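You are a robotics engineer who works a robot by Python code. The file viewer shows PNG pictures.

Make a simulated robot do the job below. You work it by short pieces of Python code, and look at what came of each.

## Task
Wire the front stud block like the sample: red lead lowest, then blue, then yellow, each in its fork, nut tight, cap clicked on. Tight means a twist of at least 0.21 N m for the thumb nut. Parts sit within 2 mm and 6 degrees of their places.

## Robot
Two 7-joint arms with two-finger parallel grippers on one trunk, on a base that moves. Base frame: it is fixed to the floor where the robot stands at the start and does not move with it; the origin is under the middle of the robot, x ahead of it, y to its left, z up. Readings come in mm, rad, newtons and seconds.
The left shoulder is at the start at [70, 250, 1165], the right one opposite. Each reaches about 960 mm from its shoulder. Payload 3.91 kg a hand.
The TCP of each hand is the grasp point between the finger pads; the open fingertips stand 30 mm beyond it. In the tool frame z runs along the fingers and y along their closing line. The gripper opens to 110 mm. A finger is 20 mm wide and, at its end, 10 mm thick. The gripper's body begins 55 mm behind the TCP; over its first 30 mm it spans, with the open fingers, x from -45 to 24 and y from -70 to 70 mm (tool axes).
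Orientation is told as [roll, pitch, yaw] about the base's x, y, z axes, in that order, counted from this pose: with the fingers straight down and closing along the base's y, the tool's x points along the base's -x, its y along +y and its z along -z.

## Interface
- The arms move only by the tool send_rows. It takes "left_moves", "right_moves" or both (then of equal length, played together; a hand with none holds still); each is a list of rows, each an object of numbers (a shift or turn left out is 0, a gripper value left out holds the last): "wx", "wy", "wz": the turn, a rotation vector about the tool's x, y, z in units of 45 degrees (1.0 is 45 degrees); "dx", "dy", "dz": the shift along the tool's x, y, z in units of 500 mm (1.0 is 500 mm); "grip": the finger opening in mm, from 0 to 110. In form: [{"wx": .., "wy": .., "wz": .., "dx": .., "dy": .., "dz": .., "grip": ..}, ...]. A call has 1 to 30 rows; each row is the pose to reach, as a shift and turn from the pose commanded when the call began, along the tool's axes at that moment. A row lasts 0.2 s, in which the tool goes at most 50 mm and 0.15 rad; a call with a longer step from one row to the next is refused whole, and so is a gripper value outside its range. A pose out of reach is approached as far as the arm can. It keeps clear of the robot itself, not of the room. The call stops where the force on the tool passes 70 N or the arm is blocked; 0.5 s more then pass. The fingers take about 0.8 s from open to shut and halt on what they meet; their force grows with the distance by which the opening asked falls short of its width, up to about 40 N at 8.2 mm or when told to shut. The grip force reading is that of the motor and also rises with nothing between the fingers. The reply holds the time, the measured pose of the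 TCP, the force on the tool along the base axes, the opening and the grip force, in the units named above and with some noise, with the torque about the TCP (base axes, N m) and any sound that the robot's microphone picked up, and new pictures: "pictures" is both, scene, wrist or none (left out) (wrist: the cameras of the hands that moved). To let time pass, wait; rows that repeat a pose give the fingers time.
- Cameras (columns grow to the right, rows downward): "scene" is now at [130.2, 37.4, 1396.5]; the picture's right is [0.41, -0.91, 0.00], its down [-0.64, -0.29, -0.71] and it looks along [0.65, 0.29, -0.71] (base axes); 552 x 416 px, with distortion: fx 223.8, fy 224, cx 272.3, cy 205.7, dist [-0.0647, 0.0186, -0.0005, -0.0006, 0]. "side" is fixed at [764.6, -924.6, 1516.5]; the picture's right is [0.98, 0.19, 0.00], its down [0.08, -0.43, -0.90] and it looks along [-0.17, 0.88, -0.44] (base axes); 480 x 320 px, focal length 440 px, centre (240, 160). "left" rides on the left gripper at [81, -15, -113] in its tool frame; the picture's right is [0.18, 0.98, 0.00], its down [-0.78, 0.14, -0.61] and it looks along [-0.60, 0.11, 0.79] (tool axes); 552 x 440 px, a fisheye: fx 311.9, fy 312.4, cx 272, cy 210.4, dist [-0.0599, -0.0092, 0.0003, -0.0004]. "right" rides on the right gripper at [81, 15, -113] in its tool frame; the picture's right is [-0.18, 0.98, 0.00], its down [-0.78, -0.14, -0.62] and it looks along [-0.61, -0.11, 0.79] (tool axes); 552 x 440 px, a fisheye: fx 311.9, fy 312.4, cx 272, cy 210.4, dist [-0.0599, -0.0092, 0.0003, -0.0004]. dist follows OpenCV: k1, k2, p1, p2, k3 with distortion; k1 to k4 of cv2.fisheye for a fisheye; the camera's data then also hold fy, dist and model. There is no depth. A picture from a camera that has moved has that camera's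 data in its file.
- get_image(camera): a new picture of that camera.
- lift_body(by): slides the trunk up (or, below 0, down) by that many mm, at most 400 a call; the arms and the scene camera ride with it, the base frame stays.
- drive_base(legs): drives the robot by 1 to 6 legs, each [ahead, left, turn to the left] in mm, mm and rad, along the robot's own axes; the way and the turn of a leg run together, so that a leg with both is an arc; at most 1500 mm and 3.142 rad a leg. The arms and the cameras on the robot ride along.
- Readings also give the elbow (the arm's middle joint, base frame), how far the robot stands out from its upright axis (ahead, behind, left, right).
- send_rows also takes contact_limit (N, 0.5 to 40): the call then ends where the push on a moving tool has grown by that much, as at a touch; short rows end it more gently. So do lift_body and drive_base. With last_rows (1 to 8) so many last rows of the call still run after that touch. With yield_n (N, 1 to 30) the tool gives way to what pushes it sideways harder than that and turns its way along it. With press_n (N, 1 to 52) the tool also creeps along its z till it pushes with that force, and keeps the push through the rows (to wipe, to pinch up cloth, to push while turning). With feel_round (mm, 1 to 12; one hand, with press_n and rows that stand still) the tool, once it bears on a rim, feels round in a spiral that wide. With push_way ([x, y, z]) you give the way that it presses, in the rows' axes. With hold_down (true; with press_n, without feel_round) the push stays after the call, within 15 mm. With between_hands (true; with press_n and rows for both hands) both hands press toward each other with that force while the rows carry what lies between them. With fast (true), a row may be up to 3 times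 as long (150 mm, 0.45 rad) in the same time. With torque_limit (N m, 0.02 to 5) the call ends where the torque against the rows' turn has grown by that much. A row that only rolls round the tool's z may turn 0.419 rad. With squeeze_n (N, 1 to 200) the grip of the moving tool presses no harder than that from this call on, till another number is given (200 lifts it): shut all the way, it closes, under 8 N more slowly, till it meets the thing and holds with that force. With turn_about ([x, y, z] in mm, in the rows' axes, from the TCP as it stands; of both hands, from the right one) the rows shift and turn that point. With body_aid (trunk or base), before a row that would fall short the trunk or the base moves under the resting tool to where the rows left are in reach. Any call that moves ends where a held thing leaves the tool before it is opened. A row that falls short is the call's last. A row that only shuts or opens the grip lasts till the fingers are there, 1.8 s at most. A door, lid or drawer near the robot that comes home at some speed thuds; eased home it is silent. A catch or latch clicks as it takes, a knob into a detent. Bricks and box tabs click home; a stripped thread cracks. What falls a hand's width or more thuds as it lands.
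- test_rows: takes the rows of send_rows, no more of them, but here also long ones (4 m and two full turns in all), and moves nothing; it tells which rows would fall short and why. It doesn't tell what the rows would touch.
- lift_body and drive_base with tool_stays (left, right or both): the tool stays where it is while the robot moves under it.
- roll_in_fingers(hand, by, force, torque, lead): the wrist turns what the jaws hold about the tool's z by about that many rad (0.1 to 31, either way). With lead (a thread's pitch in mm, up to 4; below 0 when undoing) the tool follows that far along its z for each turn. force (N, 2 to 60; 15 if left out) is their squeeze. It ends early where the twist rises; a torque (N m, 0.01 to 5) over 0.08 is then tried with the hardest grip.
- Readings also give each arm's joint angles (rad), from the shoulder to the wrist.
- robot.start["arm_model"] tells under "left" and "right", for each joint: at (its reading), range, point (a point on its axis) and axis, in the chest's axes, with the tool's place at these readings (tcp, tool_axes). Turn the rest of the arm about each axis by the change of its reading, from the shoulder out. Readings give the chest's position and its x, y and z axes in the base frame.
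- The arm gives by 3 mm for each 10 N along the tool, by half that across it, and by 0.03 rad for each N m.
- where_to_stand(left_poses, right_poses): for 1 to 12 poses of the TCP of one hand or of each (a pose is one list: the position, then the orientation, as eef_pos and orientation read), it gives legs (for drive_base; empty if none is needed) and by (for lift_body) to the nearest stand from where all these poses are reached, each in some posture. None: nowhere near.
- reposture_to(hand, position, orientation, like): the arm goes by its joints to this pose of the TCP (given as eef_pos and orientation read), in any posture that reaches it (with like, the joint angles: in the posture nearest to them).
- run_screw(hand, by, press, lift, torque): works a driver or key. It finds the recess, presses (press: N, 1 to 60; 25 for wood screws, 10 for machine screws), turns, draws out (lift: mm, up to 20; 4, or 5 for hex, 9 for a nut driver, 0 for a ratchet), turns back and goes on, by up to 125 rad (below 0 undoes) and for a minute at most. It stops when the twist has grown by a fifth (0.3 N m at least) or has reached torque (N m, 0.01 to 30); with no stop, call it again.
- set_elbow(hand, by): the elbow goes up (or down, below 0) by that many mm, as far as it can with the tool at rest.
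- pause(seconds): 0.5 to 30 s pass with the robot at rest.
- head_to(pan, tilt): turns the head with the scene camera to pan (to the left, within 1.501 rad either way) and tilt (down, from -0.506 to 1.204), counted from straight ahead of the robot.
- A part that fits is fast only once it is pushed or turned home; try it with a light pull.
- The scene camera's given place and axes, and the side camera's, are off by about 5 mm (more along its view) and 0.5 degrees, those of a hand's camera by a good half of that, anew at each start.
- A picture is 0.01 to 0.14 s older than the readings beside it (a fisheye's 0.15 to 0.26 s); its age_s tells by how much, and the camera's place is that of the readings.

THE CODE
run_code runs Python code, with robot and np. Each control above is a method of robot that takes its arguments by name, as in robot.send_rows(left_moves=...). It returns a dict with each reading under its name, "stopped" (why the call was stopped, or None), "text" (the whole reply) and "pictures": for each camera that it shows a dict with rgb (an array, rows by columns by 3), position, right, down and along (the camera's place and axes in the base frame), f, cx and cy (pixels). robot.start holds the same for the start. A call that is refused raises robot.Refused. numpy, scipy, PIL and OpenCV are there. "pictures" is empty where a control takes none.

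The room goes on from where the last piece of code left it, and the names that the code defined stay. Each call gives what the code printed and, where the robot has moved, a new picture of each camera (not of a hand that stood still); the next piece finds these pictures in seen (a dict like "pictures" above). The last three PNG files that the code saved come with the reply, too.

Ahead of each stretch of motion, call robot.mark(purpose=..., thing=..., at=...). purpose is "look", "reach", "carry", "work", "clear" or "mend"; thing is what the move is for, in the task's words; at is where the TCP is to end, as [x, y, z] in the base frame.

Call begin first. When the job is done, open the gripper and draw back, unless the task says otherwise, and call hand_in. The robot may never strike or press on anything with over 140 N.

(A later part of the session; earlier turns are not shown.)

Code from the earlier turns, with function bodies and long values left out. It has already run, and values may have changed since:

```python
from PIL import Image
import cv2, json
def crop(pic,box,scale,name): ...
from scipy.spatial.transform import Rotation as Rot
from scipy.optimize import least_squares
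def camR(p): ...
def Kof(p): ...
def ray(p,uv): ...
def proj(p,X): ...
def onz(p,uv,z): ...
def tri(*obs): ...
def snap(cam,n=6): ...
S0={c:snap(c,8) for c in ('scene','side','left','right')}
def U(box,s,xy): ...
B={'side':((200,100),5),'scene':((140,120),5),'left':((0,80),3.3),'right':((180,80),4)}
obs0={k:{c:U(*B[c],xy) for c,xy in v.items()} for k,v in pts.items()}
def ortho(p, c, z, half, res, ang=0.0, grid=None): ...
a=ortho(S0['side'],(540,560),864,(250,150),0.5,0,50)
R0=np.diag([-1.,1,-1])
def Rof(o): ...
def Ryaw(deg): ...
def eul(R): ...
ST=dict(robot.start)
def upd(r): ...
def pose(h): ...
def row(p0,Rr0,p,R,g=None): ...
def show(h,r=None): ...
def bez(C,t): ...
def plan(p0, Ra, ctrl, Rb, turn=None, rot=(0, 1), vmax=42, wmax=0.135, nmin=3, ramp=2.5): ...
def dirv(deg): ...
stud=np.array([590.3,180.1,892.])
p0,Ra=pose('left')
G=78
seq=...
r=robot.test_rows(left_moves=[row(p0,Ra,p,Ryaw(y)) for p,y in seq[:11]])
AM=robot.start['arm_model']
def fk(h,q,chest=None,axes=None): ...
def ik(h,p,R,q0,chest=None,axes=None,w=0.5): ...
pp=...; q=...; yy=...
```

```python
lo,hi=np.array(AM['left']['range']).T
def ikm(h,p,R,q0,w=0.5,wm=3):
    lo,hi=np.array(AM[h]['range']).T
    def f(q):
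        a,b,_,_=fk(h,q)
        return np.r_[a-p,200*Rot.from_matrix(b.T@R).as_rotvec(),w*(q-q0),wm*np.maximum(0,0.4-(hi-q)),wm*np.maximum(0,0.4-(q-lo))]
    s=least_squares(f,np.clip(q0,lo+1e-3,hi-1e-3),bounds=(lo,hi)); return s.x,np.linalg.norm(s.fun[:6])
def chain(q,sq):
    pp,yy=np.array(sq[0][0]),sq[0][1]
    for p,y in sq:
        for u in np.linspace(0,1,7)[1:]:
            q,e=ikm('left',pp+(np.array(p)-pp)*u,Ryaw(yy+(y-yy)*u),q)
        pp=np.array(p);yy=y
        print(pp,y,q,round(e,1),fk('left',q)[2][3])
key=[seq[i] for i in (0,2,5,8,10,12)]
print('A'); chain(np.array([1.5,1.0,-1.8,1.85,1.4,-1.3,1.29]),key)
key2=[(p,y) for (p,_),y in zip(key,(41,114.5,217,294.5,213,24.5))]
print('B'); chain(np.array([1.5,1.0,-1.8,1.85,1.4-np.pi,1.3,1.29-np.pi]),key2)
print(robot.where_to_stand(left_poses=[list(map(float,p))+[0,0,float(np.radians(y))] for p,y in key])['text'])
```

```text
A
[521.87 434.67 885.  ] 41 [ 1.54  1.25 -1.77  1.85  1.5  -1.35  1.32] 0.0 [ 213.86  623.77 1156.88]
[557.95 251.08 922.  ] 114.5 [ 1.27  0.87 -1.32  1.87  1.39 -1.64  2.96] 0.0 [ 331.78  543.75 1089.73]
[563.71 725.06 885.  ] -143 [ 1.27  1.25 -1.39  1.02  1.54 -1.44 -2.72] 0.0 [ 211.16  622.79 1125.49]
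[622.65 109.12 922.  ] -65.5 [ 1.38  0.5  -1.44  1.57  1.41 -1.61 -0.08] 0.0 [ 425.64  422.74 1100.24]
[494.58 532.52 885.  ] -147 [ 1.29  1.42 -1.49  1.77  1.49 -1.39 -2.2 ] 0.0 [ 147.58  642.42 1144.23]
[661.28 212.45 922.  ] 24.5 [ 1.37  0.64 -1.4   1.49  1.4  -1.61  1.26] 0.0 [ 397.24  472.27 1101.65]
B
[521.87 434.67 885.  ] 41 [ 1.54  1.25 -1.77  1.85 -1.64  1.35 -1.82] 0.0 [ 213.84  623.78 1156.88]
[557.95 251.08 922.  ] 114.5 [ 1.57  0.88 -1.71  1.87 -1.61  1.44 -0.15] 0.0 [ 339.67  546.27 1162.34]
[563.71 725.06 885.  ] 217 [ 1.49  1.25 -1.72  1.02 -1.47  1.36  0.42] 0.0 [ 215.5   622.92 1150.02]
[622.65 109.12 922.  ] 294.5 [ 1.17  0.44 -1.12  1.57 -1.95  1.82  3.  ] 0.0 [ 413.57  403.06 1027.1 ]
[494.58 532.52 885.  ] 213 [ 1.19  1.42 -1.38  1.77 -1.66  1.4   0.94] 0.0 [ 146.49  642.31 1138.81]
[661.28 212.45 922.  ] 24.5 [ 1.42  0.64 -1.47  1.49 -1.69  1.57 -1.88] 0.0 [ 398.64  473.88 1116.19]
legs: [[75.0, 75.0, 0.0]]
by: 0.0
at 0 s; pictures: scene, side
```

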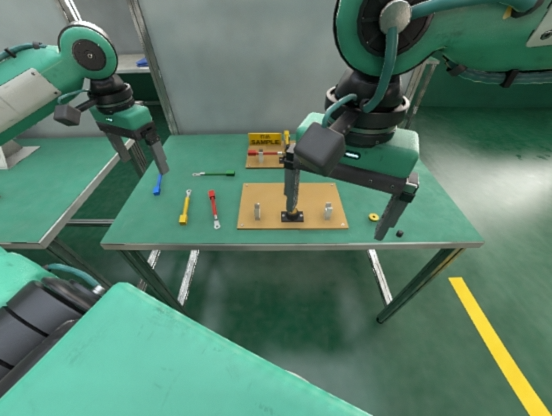

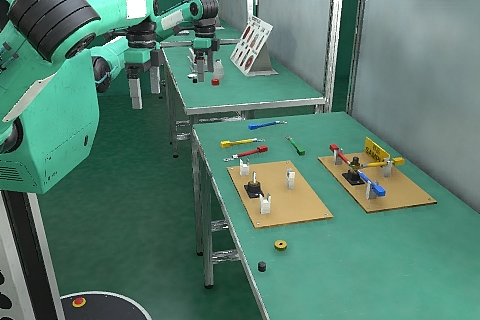

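```python
def ike(h,p,R,q0,ez,chest=None):
    def f(q):
        a,b,pt,_=fk(h,q,chest)
        return np.r_[a-p,200*Rot.from_matrix(b.T@R).as_rotvec(),pt[3][2]-ez]
    s=least_squares(f,q0); return s.x,np.linalg.norm(s.fun),fk(h,s.x,chest)[2][3]
for dz in (0,120):
  ch=np.array(ST['chest position'])+[0,0,dz]
  for ez in (1000,1050,1100,1200,1300,1350):
    q,e,el=ike('left',key[1][0],Ryaw(114.5),np.array([1.27,0.87,-1.32,1.87,1.39,-1.64,2.96]),ez,ch)
    q2,e2,el2=ike('left',key[2][0],Ryaw(-143),np.array([1.27,1.25,-1.39,1.02,1.54,-1.44,-2.72]),ez,ch)
    print(dz,ez,q,round(e,1),el,'| blue',q2[6].round(2),round(e2,1))
pr,Rr=pose('right')
for y in (0,24.5,60,-30):
    print(y,robot.test_rows(right_moves=[row(pr,Rr,p,Ryaw(y)) for p in ([692,-59,960],[692,-59,885],[650,50,980],[590,180,970],[590,180,925],[590,180,990],[660,-142,960],[660,-142,885],[590,180,990])])['text'])
```

```text
0 1000 [ 0.95  0.76 -0.88  1.87  1.2  -1.9   2.89] 0.0 [ 322.07  513.99 1000.  ] | blue -2.88 0.0
0 1050 [ 1.12  0.84 -1.12  1.87  1.31 -1.75  2.94] 0.0 [ 327.47  534.52 1050.  ] | blue -2.78 0.0
0 1100 [ 1.31  0.88 -1.38  1.87  1.41 -1.61  2.97] 0.0 [ 332.9  545.2 1100. ] | blue -2.73 0.0
0 1200 [ 1.72  0.86 -1.91  1.87  1.6  -1.33  2.99] 0.0 [ 343.8   540.38 1200.  ] | blue -2.77 0.0
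0 1300 [ 2.06  0.7  -2.38  1.87  1.83 -1.02  2.94] 0.0 [ 354.77  497.41 1300.  ] | blue -3.26 7.1
0 1350 [ 2.19  0.56 -2.6   1.87  2.   -0.85  2.86] 0.0 [ 360.3   455.04 1350.  ] | blue -3.26 37.1
120 1000 [ 0.56  0.55 -0.58  1.78  0.78 -1.92  2.64] 0.0 [ 266.81  451.09 1000.  ] | blue -3.26 22.6
120 1050 [ 0.7   0.69 -0.82  1.78  0.96 -1.77  2.77] 0.0 [ 284.47  493.3  1050.  ] | blue -3.09 0.0
120 1100 [ 0.87  0.78 -1.07  1.78  1.09 -1.63  2.85] 0.0 [ 302.17  518.92 1100.  ] | blue -2.89 0.0
120 1200 [ 1.27  0.84 -1.62  1.78  1.31 -1.34  2.96] 0.0 [ 337.63  535.71 1200.  ] | blue -2.79 0.0
120 1300 [ 1.66  0.75 -2.16  1.78  1.52 -1.04  3.01] 0.0 [ 373.17  511.49 1300.  ] | blue -3.03 0.0
120 1350 [ 1.82  0.65 -2.41  1.78  1.65 -0.87  3.01] 0.0 [ 390.98  480.82 1350.  ] | blue -3.26 20.0
0 every row is in reach
24.5 every row is in reach
60 right hand would fall short: row 1, 2, 3, 7, 8, 9 (row 1: joint 7 at its end (1 is at the shoulder); short by 49.0 mm and 0.122 rad; another posture of the arm reaches the last pose; with body_aid the robot looks for a place from which the rows are in reach)
-30 every row is in reach
at 0 s; pictures: scene, side
```

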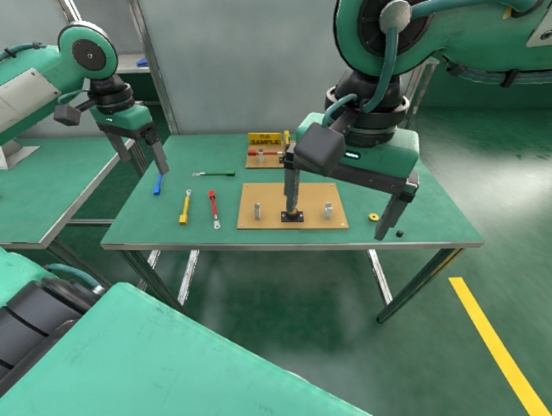

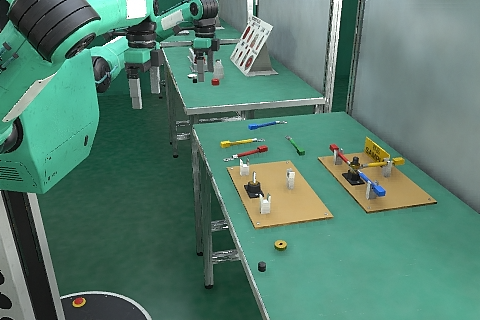

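```python
pg=np.array([521.9,434.7,950.])
qg,e,el=ike('left',pg,Ryaw(41),np.array([1.3,1.25,-1.4,1.85,1.5,-1.5,1.3]),1110)
print(qg,e,el)
qa=np.array(ST['left_joint angles'])
zs=[]
for u in np.linspace(0,1,7):
    a,b,pt,_=fk('left',qa+(qg-qa)*u); print(a,np.degrees(eul(b)),pt[3]); zs.append(a[2])
if min(zs)>940:
    robot.mark(purpose='reach',thing='red lead',at=[522,435,885])
    r=upd(robot.reposture_to(hand='left',position=pg.tolist(),orientation=[0,0,float(np.radians(41))],like=qg.tolist())); print(r['text'])
```

```text
[ 1.12  1.25 -1.09  1.87  1.45 -1.66  1.31] 2.507742404934335e-12 [ 204.34  623.34 1110.  ]
[ 378.29  465.07 1148.65] [ 0.13 -0.2  -0.06] [  86.65  648.55 1201.44]
[ 396.83  478.88 1113.73] [-2.8   0.09 10.1 ] [  88.43  650.02 1173.89]
[ 418.5   483.28 1076.44] [-4.76  1.2  18.74] [  99.14  649.13 1148.34]
[ 442.93  478.52 1039.36] [-5.4   2.44 25.93] [ 117.87  645.88 1127.29]
[ 469.11  466.44 1004.83] [-4.67  3.07 31.87] [ 143.06  640.36 1112.87]
[495.77 450.38 974.63] [-2.74  2.42 36.83] [ 172.68  632.76 1106.75]
[521.9 434.7 950. ] [ 0. -0. 41.] [ 204.34  623.34 1110.  ]
time_s: 3.6
left_eef_pos: [521.7, 434.2, 950.5]
left_orientation: [0.0, 0.0, 0.72]
left_wrist_force: [0.1, 0.1, -0.4]
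left_ft_torque: [0.0, 0.0, 0.0]
left_finger_gap: 110.1
left_grasp_force: 0.0
left_joint angles: [1.082, 1.244, -1.044, 1.888, 1.443, -1.674, 1.316]
left_elbow: [198.7, 622.5, 1104.6]
right_eef_pos: [343.7, 43.7, 1200.1]
right_orientation: [-0.001, 0.002, 0.0]
right_wrist_force: [0.6, -0.4, 0.2]
right_ft_torque: [0.02, -0.02, -0.03]
right_finger_gap: 110.1
right_grasp_force: 0.1
right_joint angles: [2.278, 0.239, -1.58, 1.974, -0.873, 1.457, -1.45]
right_elbow: [370.6, -324.6, 1418.7]
trunk travel left (down, up): [-600.0, 340.0]
robot x, y, heading: [2.1, 1.5, -0.004]
stands out: [577.0, 290.0, 704.0, 383.0]
chest position: [4.1, 1.4, 1164.9]
chest axes: [[1.0, 0.0, -0.0032], [0.0, 1.0, -0.0017], [0.0032, 0.0017, 1.0]]
head pan, tilt: [0.428, 0.78]
at 4 s; pictures: scene, left, side
```

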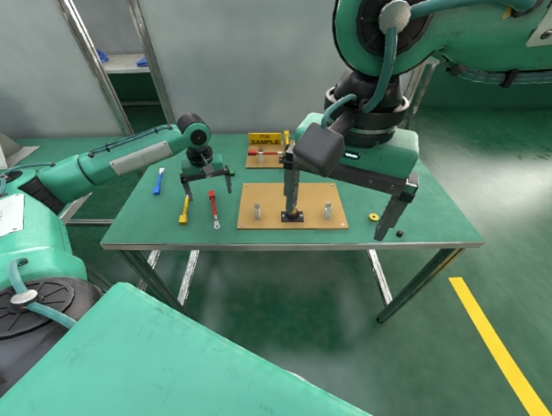

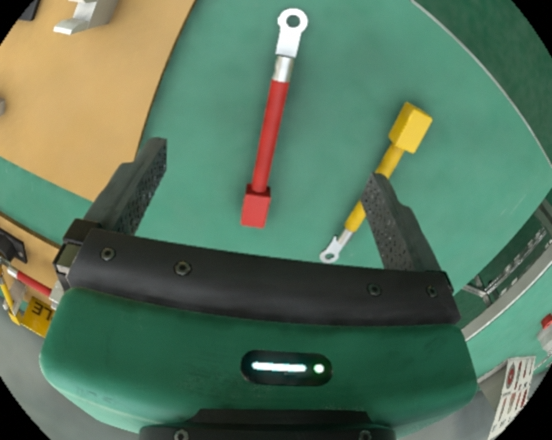

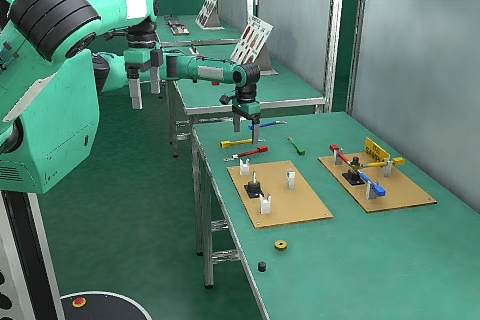

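```python
def hsnap(h,n=6):
    p=snap(h,n); p['tp'],p['tR']=pose(h); return p
S0['left']['tp'],S0['left']['tR']=np.array(robot.start['left_eef_pos']),Rof(robot.start['left_orientation'])
S0['right']['tp'],S0['right']['tR']=np.array(robot.start['right_eef_pos']),Rof(robot.start['right_orientation'])
L1=hsnap('left'); SC1=snap('scene')
for p in (S0['left'],L1):
    print(p['tR'].T@(p['position']-p['tp'])); print(np.round(p['tR'].T@camR(p),4).T.tolist())
crop(L1,(220,0,440,280),4.5,'a.png')
crop(L1,(60,120,460,290),3.6,'b.png')
crop(SC1,(140,120,420,260),5,'c.png')
p0,Ra=pose('left')
G=64
seq=[(np.array([463,383.5,885])+G*dirv(41),41),([520,380,980],60),(stud+G*dirv(114.5)+[0,0,80],116.5),(stud+G*dirv(114.5)+[0,0,30],116.5),([560,400,1000],30),([560,550,1000],-60),(np.array([626,772,885])+G*dirv(-143),-143),([600,400,1000],-100),(stud+G*dirv(-65.5)+[0,0,80],-65.5),(stud+G*dirv(-65.5)+[0,0,30],-65.5),([550,350,1000],-110),(np.array([560,575,885])+G*dirv(-147),-147),([570,400,1000],-60),(stud+G*dirv(24.5)+[0,0,30],24.5)]
r=robot.test_rows(left_moves=[row(p0,Ra,p,Ryaw(y)) for p,y in seq]); print(r['text'])
```

```text
[  81.9   -14.49 -111.4 ]
[[0.1795, 0.9838, -0.0002], [-0.7748, 0.1412, -0.6162], [-0.6062, 0.1107, 0.7876]]
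[  82.16  -12.54 -111.3 ]
[[0.1781, 0.984, -0.0013], [-0.7764, 0.1397, -0.6146], [-0.6046, 0.1105, 0.7888]]
left hand would fall short: row 12, 13 (row 12: joint 6, 7 at its end (1 is at the shoulder); short by 35.0 mm and 0.908 rad; another posture of the arm reaches the last pose; with body_aid the robot looks for a place from which the rows are in reach)
at 4 s; pictures: scene, side, a.png, b.png, c.png
```

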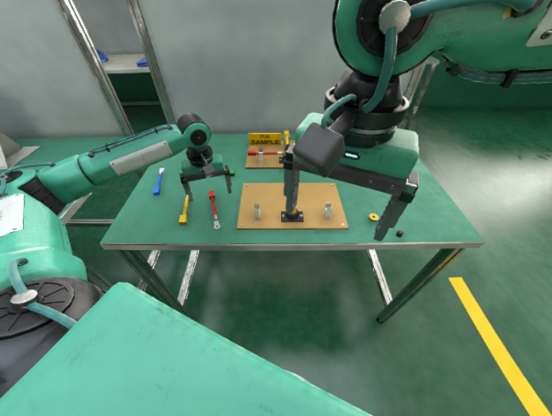

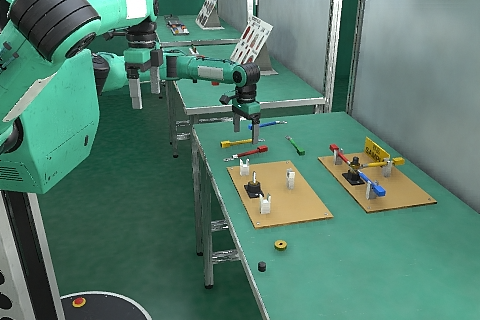

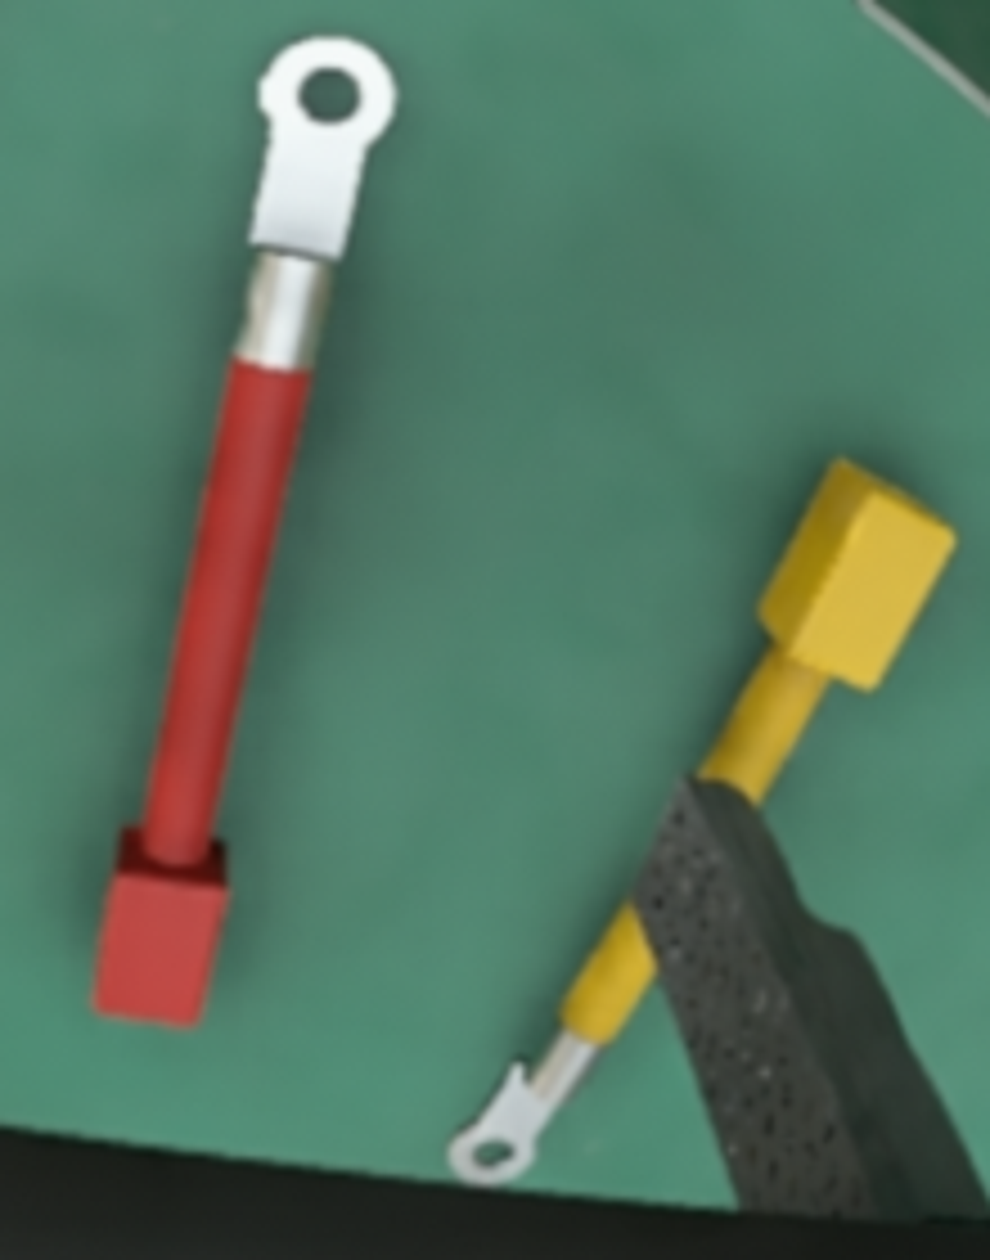

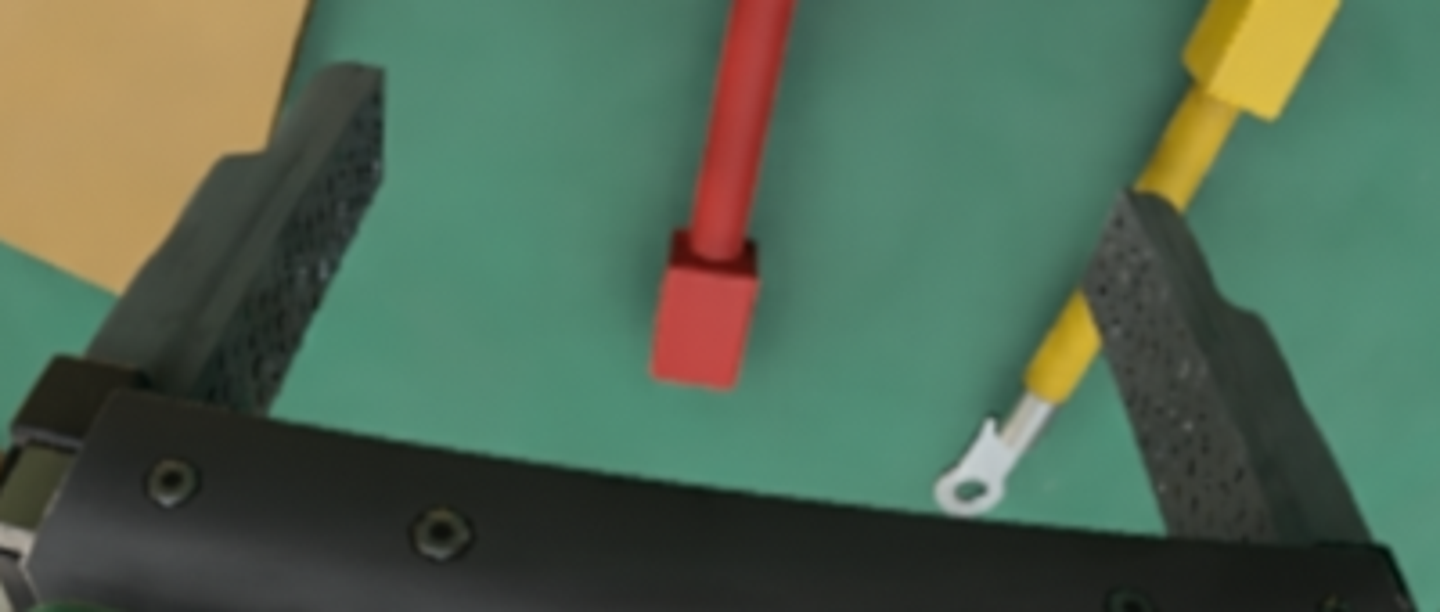

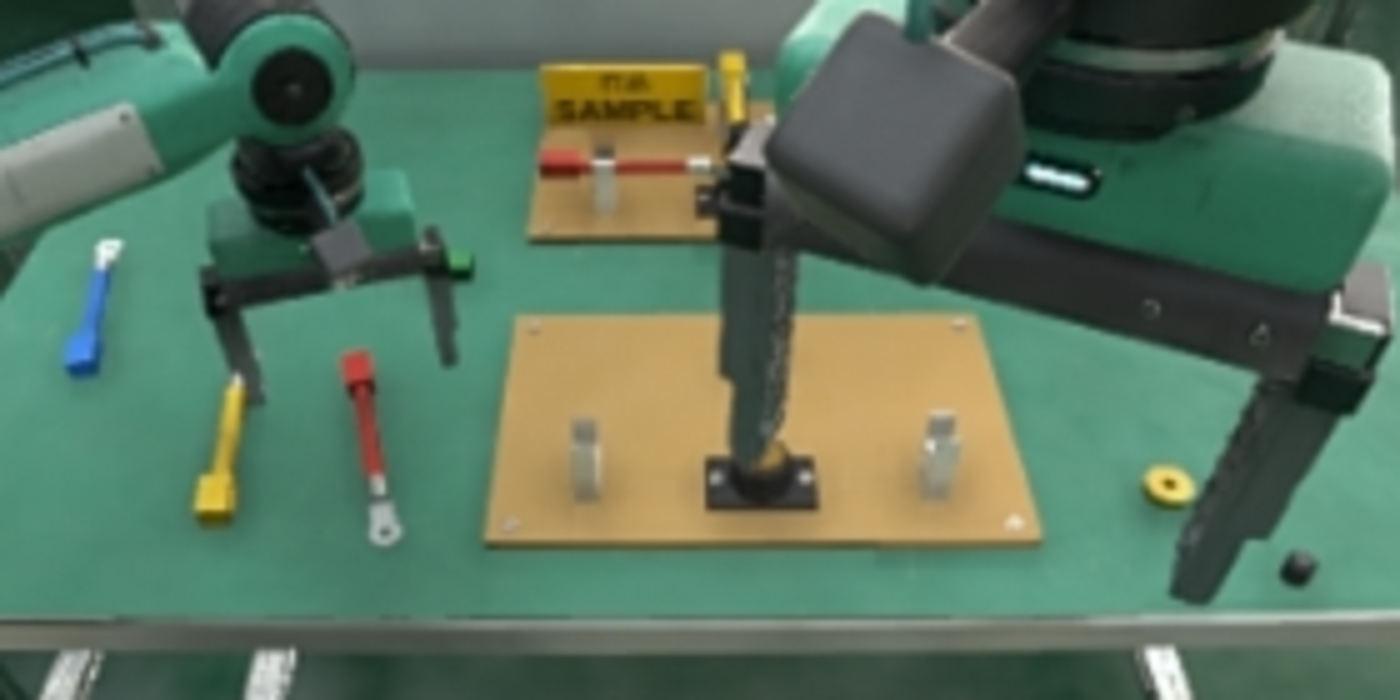

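```python
def toolcam(p):
    q=dict(p); q['position']=p['tR'].T@(p['position']-p['tp'])
    for k in('right','down','along'): q[k]=p['tR'].T@p[k]
    return q
T1=toolcam(L1)
fc=np.array([U((60,120),3.6,xy) for xy in [(384,69),(383,178),(1127,190),(1083,285)]])
FX=np.array([[10,-55,30],[-10,-55,30],[10,55,30],[-10,55,30.]])
print(fc,proj(T1,FX)); print(onz(T1,fc,30))
print(onz(toolcam(S0['left']),fc,30))
b=((220,0),4.5)
for n,xy in dict(redring=(329,96),yelring=(492,1153),redblk=(161,951),yelblk=(868,592)).items():
    uv=U(*b,xy)
    print(n,tri((L1,uv),(S0['left'],obs0[n]['left'])),tri((L1,uv),(S0['left'],obs0[n]['left']),(S0['right'],obs0[n]['right'])))
Image.fromarray(ortho(L1,(515,430),856,(50,110),0.2,41+180,10)).save('a.png')
crop(L1,(135,125,185,185),14,'b.png');crop(L1,(350,160,400,220),14,'c.png')
```

```text
[[166.17 138.67]
 [165.89 168.94]
 [372.56 172.28]
 [360.33 198.67]] [[166.   139.21]
 [165.84 171.73]
 [369.83 171.18]
 [358.3  200.24]]
[[ 10.33 -54.91  30.  ]
 [ -8.19 -54.96  30.  ]
 [  9.67  56.82  30.  ]
 [ -8.7   55.84  30.  ]]
[[  9.55 -56.96  30.  ]
 [ -9.03 -56.99  30.  ]
 [  9.09  54.97  30.  ]
 [ -9.34  54.03  30.  ]]
redring (array([462.31, 384.33, 856.94]), array([0.86, 0.86])) (array([462.97, 383.85, 852.77]), array([1.56, 1.09, 0.76]))
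yelring (array([559.47, 574.11, 855.9 ]), array([0.1, 0.1])) (array([559.81, 575.09, 852.74]), array([1.54, 1.56, 2.72]))
redblk (array([572.07, 480.88, 867.74]), array([0.58, 0.58])) (array([574.42, 481.65, 863.46]), array([1.74, 0.64, 1.2 ]))
yelblk (array([436.63, 495.72, 866.72]), array([0.55, 0.55])) (array([437.13, 496.23, 861.75]), array([2.76, 0.85, 2.5 ]))
at 4 s; pictures: a.png, b.png, c.png
```

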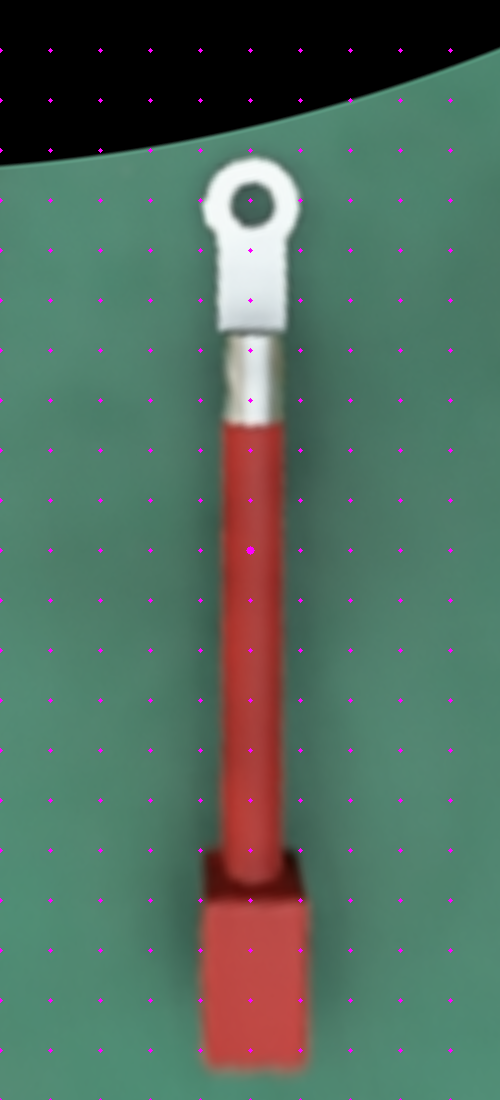

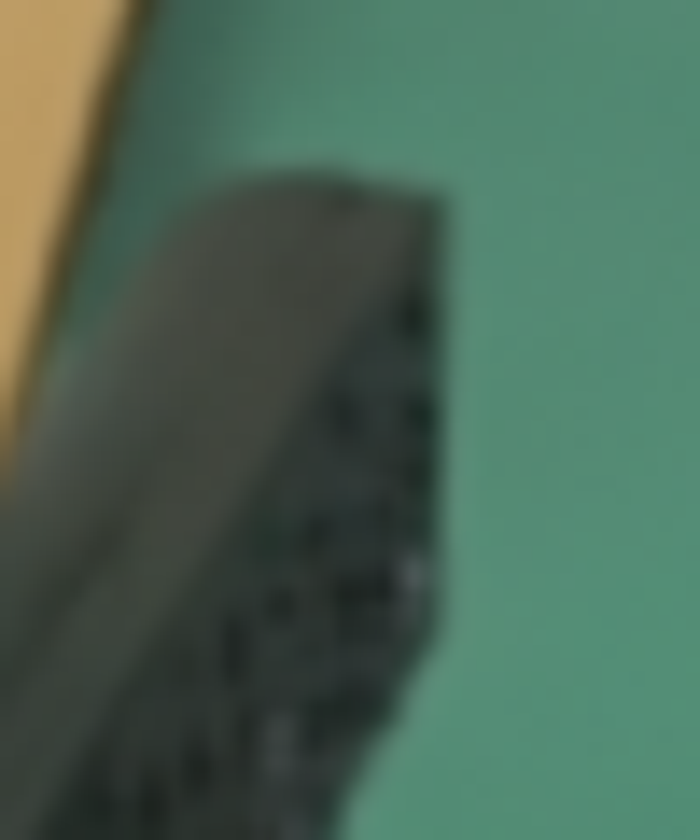

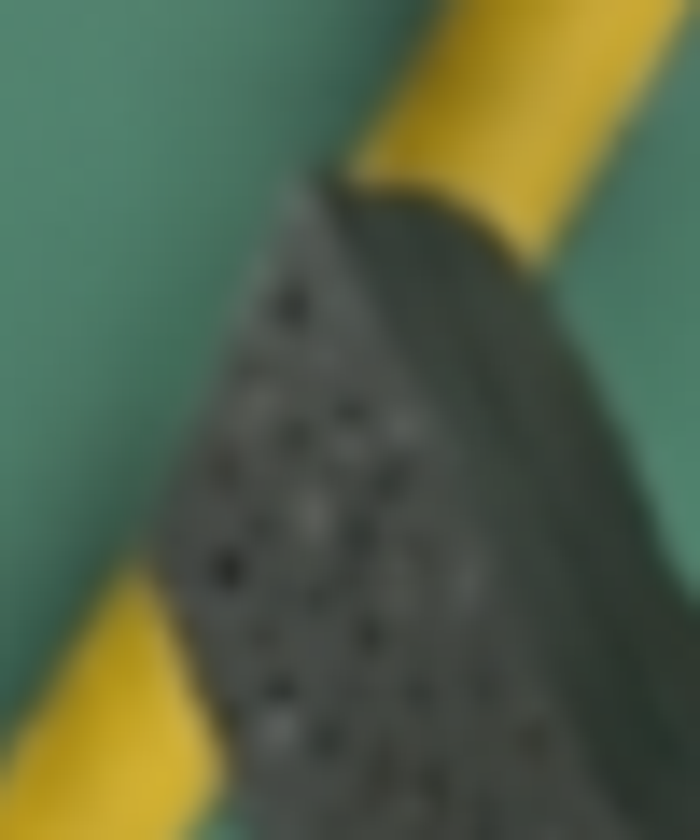

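```python
def go(h,ctrl,Rb=None,grip=None,gspan=(0,1),test=False,hold=0,pl={},**kw):
    p0,Ra=pose(h)
    if np.ndim(ctrl[0])==0: ctrl=[ctrl]
    path=plan(p0,Ra,ctrl,Ra if Rb is None else Rb,**pl)
    path+= [path[-1]]*hold
    n=len(path); g0=min(110,max(0,ST[h+'_finger_gap']))
    gs=[None if grip is None else g0+(grip-g0)*np.clip(((i+1)/n-gspan[0])/(gspan[1]-gspan[0]),0,1) for i in range(n)]
    if test:
        print(n,'rows'); 
        idx=np.unique(np.linspace(0,n-1,min(n,30)).round().astype(int))
        print(robot.test_rows(**{h+'_moves':[row(p0,Ra,*path[i]) for i in idx]})['text']); return path
    i=0
    while i<n:
        j=min(n,i+30)
        r=upd(robot.send_rows(**{h+'_moves':[row(p0,Ra,*path[k],gs[k]) for k in range(i,j)]},**kw))
        if r['stopped']: break
        p0,Ra=path[j-1]; i=j
    print(n,'rows',end=' '); show(h,r); extra(r)
    return r
STD=set(robot.start.keys())
def extra(r):
    e={k:v for k,v in r.items() if k not in STD}
    if e: print('   extra',e)
def grip(h,g,**kw):
    r=upd(robot.send_rows(**{h+'_moves':[dict(grip=g)]},**kw)); show(h,r); extra(r); return r
ring=np.array([462.7,385.0,0]); pg=ring+G*dirv(41)-0.7*dirv(131)
robot.mark(purpose='reach',thing='red lead',at=[float(pg[0]),float(pg[1]),884])
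go('left',[pg[0],pg[1],890],Ryaw(41.1),grip=32,gspan=(0,0.8),pl=dict(vmax=25))
L2=hsnap('left')
print(toolcam(L2)['position'])
crop(L2,(220,0,520,280),4,'a.png')
```

```text
5 rows left t 5.1 pos [511.3, 426.7, 888.7] ori [-0.06  0.34 40.79] F [-0.3, 1.0, 0.0] T [0.01, 0.03, -0.03] gap 32.1 gf 0.0 stop None
   q [0.977, 1.246, -1.084, 1.904, 1.375, -1.553, 1.33] elbow [191.3, 621.4, 1093.5]
   extra {"left joints allow a turn about the tool's z of": [4.189, -1.571]}
[  81.8   -14.52 -113.7 ]
at 5 s; pictures: scene, left, side, a.png
```

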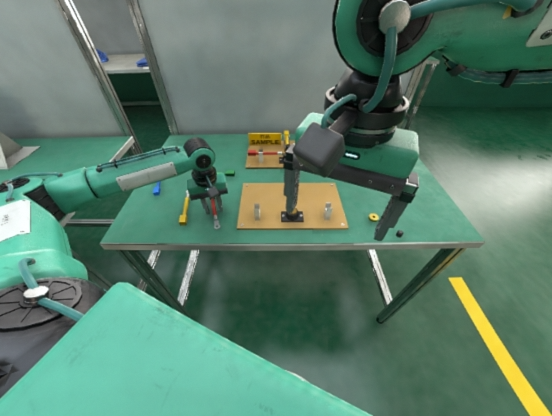

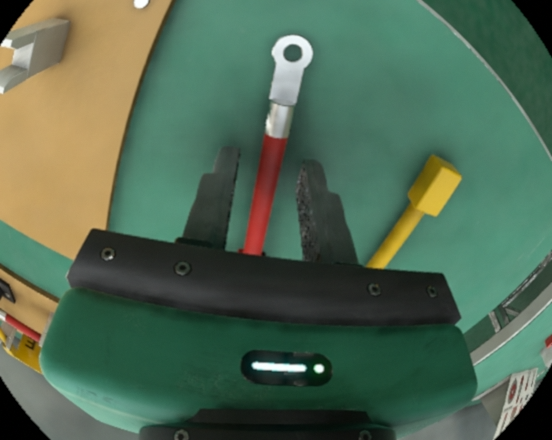

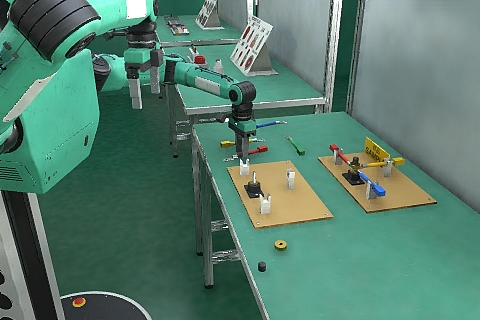

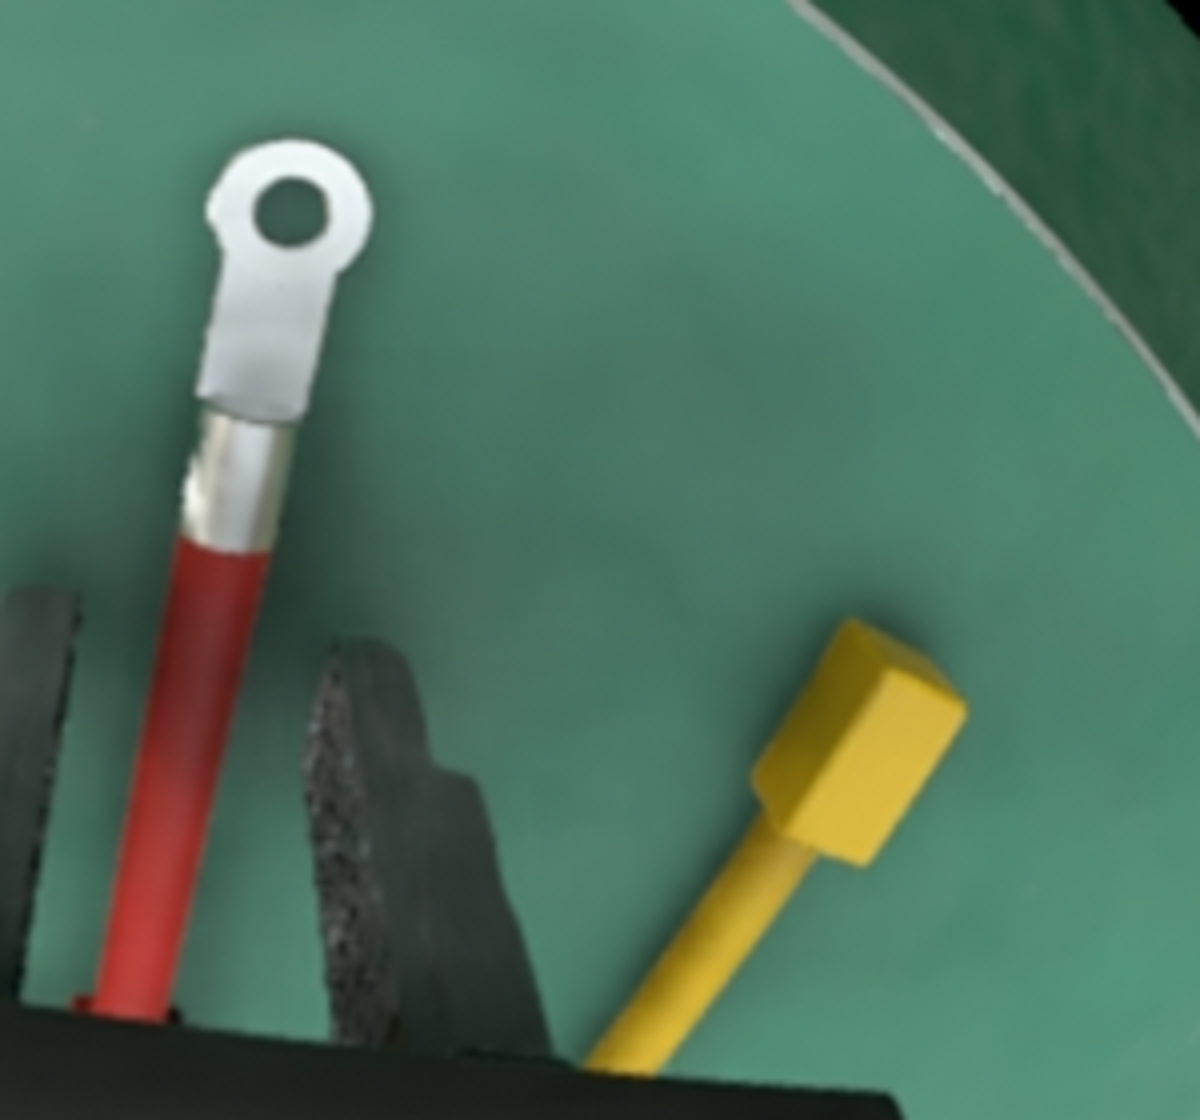

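```python
CT={h:(toolcam(S0[h])['position'],S0[h]['tR'].T@camR(S0[h])) for h in('left','right')}
COR={'left':np.array([0,1.25,0.]),'right':np.zeros(3)}
def hsnap(h,n=6):
    p=snap(h,n); R=camR(p)@CT[h][1].T; p['tR']=R; p['tp']=p['position']-R@CT[h][0]; p['raw']=p['position'].copy()
    p['position']=p['raw']+R@COR[h]; return p
def refit(p,h):
    if 'raw' not in p: p['raw']=p['position'].copy()
    R=camR(p)@CT[h][1].T; p['tR']=R; p['tp']=p['raw']-R@CT[h][0]; p['position']=p['raw']+R@COR[h]
def pose(h):
    p=hsnap(h,1); return p['tp'],p['tR']
for p in (S0['left'],L1,L2): refit(p,'left'); print(p['tp'],np.degrees(eul(p['tR'])))
def hole(p,uv,rad=14):
    # centre of the dark hole in a bright ring, by sub-pixel edges
    g=np.asarray(p['rgb'],np.float32)[...,0]; c=np.array(uv,float)
    for it in range(3):
        E=[]
        for a in np.linspace(0,2*np.pi,48,endpoint=False):
            rr=np.arange(1,rad,0.1); xs=(c[0]+rr*np.cos(a)).astype(np.float32); ys=(c[1]+rr*np.sin(a)).astype(np.float32)
            v=cv2.remap(g,xs[None],ys[None],cv2.INTER_CUBIC)[0]; d=np.convolve(np.gradient(v),np.ones(9)/9,'same'); k=np.argmax(d); E.append((xs[k],ys[k]))
        E=np.array(E,np.float32); el=cv2.fitEllipse(E); c=np.array(el[0])
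    return c,el[1],E
h1=hole(L1,U((220,0),4.5,(329,96)),11);h2=hole(L2,U((220,0),4,(291,212)),14);h0=hole(S0['left'],obs0['redring']['left'],6)
print(h0[:2],h1[:2],h2[:2])
print(tri((L1,h1[0]),(L2,h2[0]),(S0['left'],h0[0])))
for a,b in [((956,536),(967,709)),((873,692),(863,868)),((841,458),(851,618)),((759,611),(751,777))]:
    print(tri((L1,U((220,0),4.5,a)),(L2,U((220,0),4,b))))
for z in (852,855,858):
    print(z,[np.linalg.norm((lambda X:X-X.mean(0))(onz(p,h[2],z)),axis=1).mean()*2 for p,h in ((L1,h1),(L2,h2))])
Image.fromarray(ortho(L2,L2['tp'],859,(50,90),0.2,np.degrees(eul(L2['tR'])[2])+180,10)).save('a.png')
```

```text
[ 380.8  467.6 1146.4] [-0.06  0.06 -0.06]
[520.07 435.33 950.23] [ 0.04  0.13 41.17]
[511.28 426.91 891.03] [ 0.05  0.34 40.79]
(array([202.21, 116.5 ]), (5.344024181365967, 5.831045150756836)) (array([292.73,  20.77]), (12.415987968444824, 13.647088050842285)) (array([292.41,  52.62]), (17.681550979614258, 19.143178939819336))
(array([462.79, 386.01, 856.9 ]), array([0.97, 1.44, 0.56]))
(array([419.27, 495.86, 868.41]), array([1.57, 1.57]))
(array([445.55, 512.26, 869.44]), array([1.67, 1.67]))
(array([428.8 , 479.3 , 855.87]), array([1.5, 1.5]))
(array([454.99, 495.22, 856.1 ]), array([1.41, 1.41]))
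852 [np.float64(8.958009166777034), np.float64(9.170447145451098)]
855 [np.float64(8.829916163025041), np.float64(8.988133280589906)]
858 [np.float64(8.701823159273046), np.float64(8.805819415728726)]
at 5 s; pictures: a.png
```

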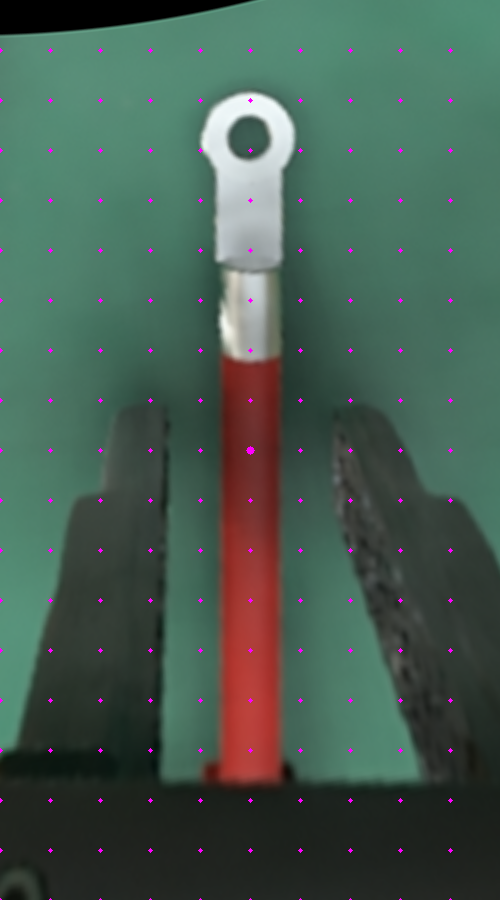

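```python
def viaTCP(p,h,tp,ori=None):
    q=dict(p); R=camR(p)@CT[h][1].T if ori is None else Rof(ori)
    q['tp']=np.array(tp,float); q['tR']=R; q['position']=q['tp']+R@(CT[h][0]+COR[h]); M=R@CT[h][1]
    q['right'],q['down'],q['along']=M.T; return q
for useori in (0,1):
    A=viaTCP(L1,'left',[521.7,434.2,950.5],[0,0,.72] if useori else None); Bq=viaTCP(L2,'left',[511.3,426.7,888.7],np.radians([-0.06,0.34,40.79]) if useori else None)
    print(tri((A,h1[0]),(Bq,h2[0]),(S0['left'],h0[0])))
    for a,b in [((956,536),(967,709)),((873,692),(863,868)),((841,458),(851,618)),((759,611),(751,777))]:
        print(tri((A,U((220,0),4.5,a)),(Bq,U((220,0),4,b))))
    for z in (852,855,858):
        print(z,[np.linalg.norm((lambda X:X-X.mean(0))(onz(p,h[2],z)),axis=1).mean()*2 for p,h in ((A,h1),(Bq,h2))])
print([robot.get_image(camera='left')['pictures']['left']['position'] for i in range(3)], seen.get('left',{}).get('position'))
print(robot.get_image(camera='right')['pictures']['right']['position'],ST['right_eef_pos'],ST['right_orientation'])
print(fk('left',ST['left_joint angles'])[0],ST['chest position'])
```

```text
(array([463.64, 385.49, 854.48]), array([0.47, 0.84, 0.39]))
(array([419.08, 498.08, 863.54]), array([1.08, 1.08]))
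(array([445.86, 515.74, 863.63]), array([1.08, 1.08]))
(array([428.93, 480.8 , 851.24]), array([0.96, 0.96]))
(array([455.58, 498.01, 850.17]), array([0.77, 0.77]))
852 [np.float64(8.969619036296363), np.float64(9.02905812161521)]
855 [np.float64(8.84152603254437), np.float64(8.846744256754016)]
858 [np.float64(8.713433028792375), np.float64(8.664430391892823)]
(array([463.8 , 385.48, 854.13]), array([0.39, 0.79, 0.43]))
(array([419.12, 498.07, 863.3 ]), array([1.05, 1.05]))
(array([445.87, 515.98, 863.17]), array([1.07, 1.07]))
(array([428.99, 480.86, 850.91]), array([0.91, 0.91]))
(array([455.64, 498.32, 849.59]), array([0.74, 0.74]))
852 [np.float64(8.962550661276353), np.float64(9.028423598204236)]
855 [np.float64(8.834455495348466), np.float64(8.846155845180903)]
858 [np.float64(8.70636032942058), np.float64(8.663888092157558)]
[array([ 459.3,  362.8, 1002.9]), array([ 459.3,  362.8, 1002.9]), array([ 459.3,  362.8, 1002.9])] [ 459.3  362.8 1002.9]
[ 264.3   60.3 1314.4] [343.7, 43.7, 1200.2] [-0.001, 0.002, 0.0]
[509.12 425.45 891.46] [4.0, 1.4, 1164.9]
at 5 s; pictures: none, as the robot has not moved
```

```python
def pose(h): return np.array(ST[h+'_eef_pos'],float),Rof(ST[h+'_orientation'])
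def hsnap(h,n=6):
    p=snap(h,n); p['raw']=p['position'].copy(); p['rawR']=camR(p); p['q']=list(ST[h+'_joint angles']); return viaTCP(p,h,ST[h+'_eef_pos'])
L1['rawR']=camR(L1);L2['rawR']=camR(L2)
L1=viaTCP(L1,'left',[521.7,434.2,950.5]);L2=viaTCP(L2,'left',[511.3,426.7,888.7])
r=go('left',[511.3,426.7,882.2],Ryaw(40.95),contact_limit=3,pl=dict(vmax=4,ramp=1,nmin=2))
if not r['stopped']:
    grip('left',0,squeeze_n=30)
    L3=hsnap('left'); print(L3['tR'].T@(L3['raw']-L3['tp']))
    Image.fromarray(ortho(L3,L3['tp'],857,(50,90),0.2,np.degrees(eul(L3['tR'])[2])+180,10)).save('a.png')
```

```text
3 rows left t 6.1 pos [511.9, 427.8, 883.2] ori [-0.06 -0.17 40.79] F [-0.3, -0.2, 0.5] T [0.0, 0.01, -0.01] gap 32.1 gf 0.1 stop None
   q [0.967, 1.244, -1.087, 1.904, 1.361, -1.538, 1.332] elbow [194.8, 622.2, 1090.8]
   extra {"left joints allow a turn about the tool's z of": [4.363, -1.571]}
left t 7.3 pos [511.8, 427.4, 883.5] ori [ 0.11 -0.29 40.85] F [-0.6, -0.4, 0.3] T [0.01, -0.01, -0.01] gap 10.3 gf 28.3 stop None
   q [0.969, 1.243, -1.089, 1.906, 1.356, -1.543, 1.335] elbow [193.1, 623.5, 1088.4]
   extra {'left_mean force': [-0.25, 0.18, 0.28], 'right_mean force': [0.05, -0.06, 0.26], "left joints allow a turn about the tool's z of": [4.363, -1.571]}
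[  82.49  -15.33 -112.2 ]
at 7 s; pictures: scene, left, side, a.png
```

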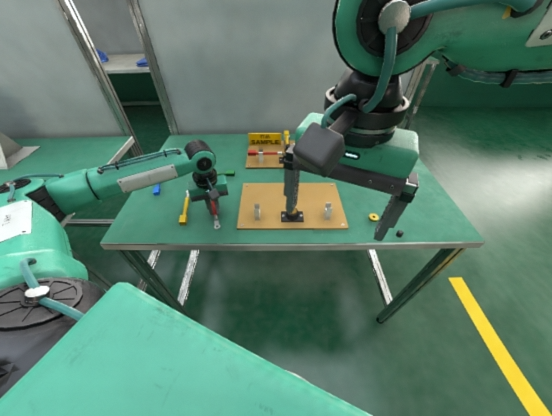

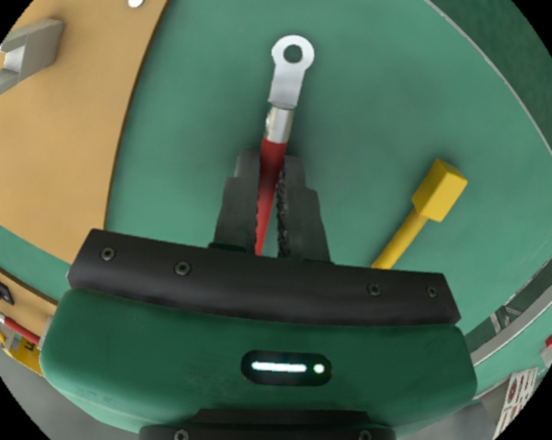

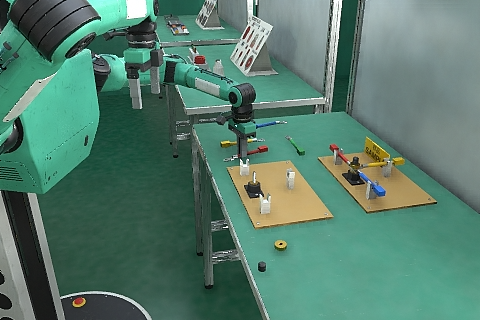

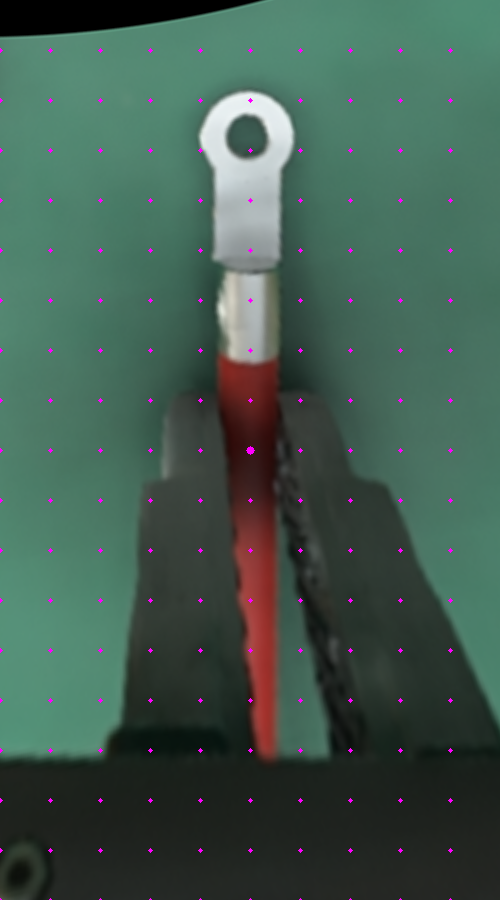

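```python
CMD={'left':(np.array([511.65,427.0,883.0]),Rof(np.radians([0.06,-0.34,41.0]))),'right':(np.array([343.8,43.7,1200.2]),Ryaw(0))}
def send(h,path,gs=None,**kw):
    n=len(path); gs=gs or [None]*n; i=0
    while i<n:
        j=min(n,i+30); p0,Ra=CMD[h]
        r=upd(robot.send_rows(**{h+'_moves':[row(p0,Ra,*path[k],gs[k]) for k in range(i,j)]},**kw))
        if r['stopped'] or any(k in kw for k in('press_n','yield_n')): CMD[h]=pose(h); break
        CMD[h]=path[j-1]; i=j
    print(n,'rows',end=' '); show(h,r); extra(r); print('   meas-cmd',pose(h)[0]-CMD[h][0]); return r
def go(h,ctrl,Rb=None,grip=None,gspan=(0,1),test=False,hold=0,pl={},**kw):
    p0,Ra=CMD[h]
    if np.ndim(ctrl[0])==0: ctrl=[ctrl]
    path=plan(p0,Ra,ctrl,Ra if Rb is None else Rb,**pl)
    path+= [path[-1]]*hold
    n=len(path); g0=min(110,max(0,ST[h+'_finger_gap']))
    gs=[None if grip is None else g0+(grip-g0)*np.clip(((i+1)/n-gspan[0])/(gspan[1]-gspan[0]),0,1) for i in range(n)]
    if test:
        print(n,'rows')
        idx=np.unique(np.linspace(0,n-1,min(n,30)).round().astype(int))
        t=robot.test_rows(**{h+'_moves':[row(p0,Ra,*path[i]) for i in idx]})['text']; print(t)
        if test>1:
            for p,R in path: print('  ',p,np.degrees(eul(R))[2].round(1))
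        return 'every row' in t
    return send(h,path,gs,**kw)
def L(v): return [round(float(x),1) for x in v]
tg=stud+(63+18)*dirv(114.5); tg[2]=972
c=[[512,427,965],[520,390,990],tg]
ok=go('left',c,Ryaw(114.5),test=2,pl=dict(rot=(0.12,1)))
if ok:
    robot.mark(purpose='carry',thing='red lead',at=L(stud+63*dirv(114.5)+[0,0,32]))
    go('left',c,Ryaw(114.5),pl=dict(rot=(0.12,1)))
    L4=hsnap('left'); print(L4['tR'].T@(L4['raw']-L4['tp']))
    crop(L4,(220,0,380,130),8,'a.png'); crop(snap('side'),(210,130,340,230),9,'b.png'); crop(L4,(0,0,552,300),2.5,'c.png')
```

```text
14 rows
every row is in reach
   [511.71 426.88 890.92] 41.0
   [512.32 424.58 914.55] 41.1
   [514.33 416.43 939.76] 47.9
   [516.19 408.9  951.03] 55.2
   [518.18 400.9  958.78] 62.5
   [520.39 392.11 964.65] 69.8
   [522.89 382.24 969.23] 77.1
   [525.78 370.93 972.77] 84.4
   [529.21 357.61 975.4 ] 91.7
   [533.48 341.2  977.06] 99.0
   [539.29 319.07 977.48] 106.3
   [548.54 284.24 975.45] 112.8
   [554.67 261.4  972.97] 114.4
   [556.71 253.81 972.  ] 114.5
14 rows left t 10.4 pos [554.6, 266.6, 974.0] ori [ -0.11  -0.23 113.96] F [0.6, -0.6, -0.6] T [-0.04, 0.0, -0.02] gap 0.0 gf 27.6 stop stopped in row 13 (left hand): the held thing left the tool; the commanded pose is now the measured one
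   q [1.175, 0.866, -1.054, 1.902, 1.386, -1.847, 2.932] elbow [324.9, 544.6, 1069.8]
   extra {"left joints allow a turn about the tool's z of": [5.934, 0.0], 'stopped in row 13 (left hand)': 'the held thing left the tool; the commanded pose is now the measured one'}
   meas-cmd [0. 0. 0.]
[  80.32  -13.4  -111.08]
at 10 s; pictures: scene, left, side, a.png, b.png, c.png
```

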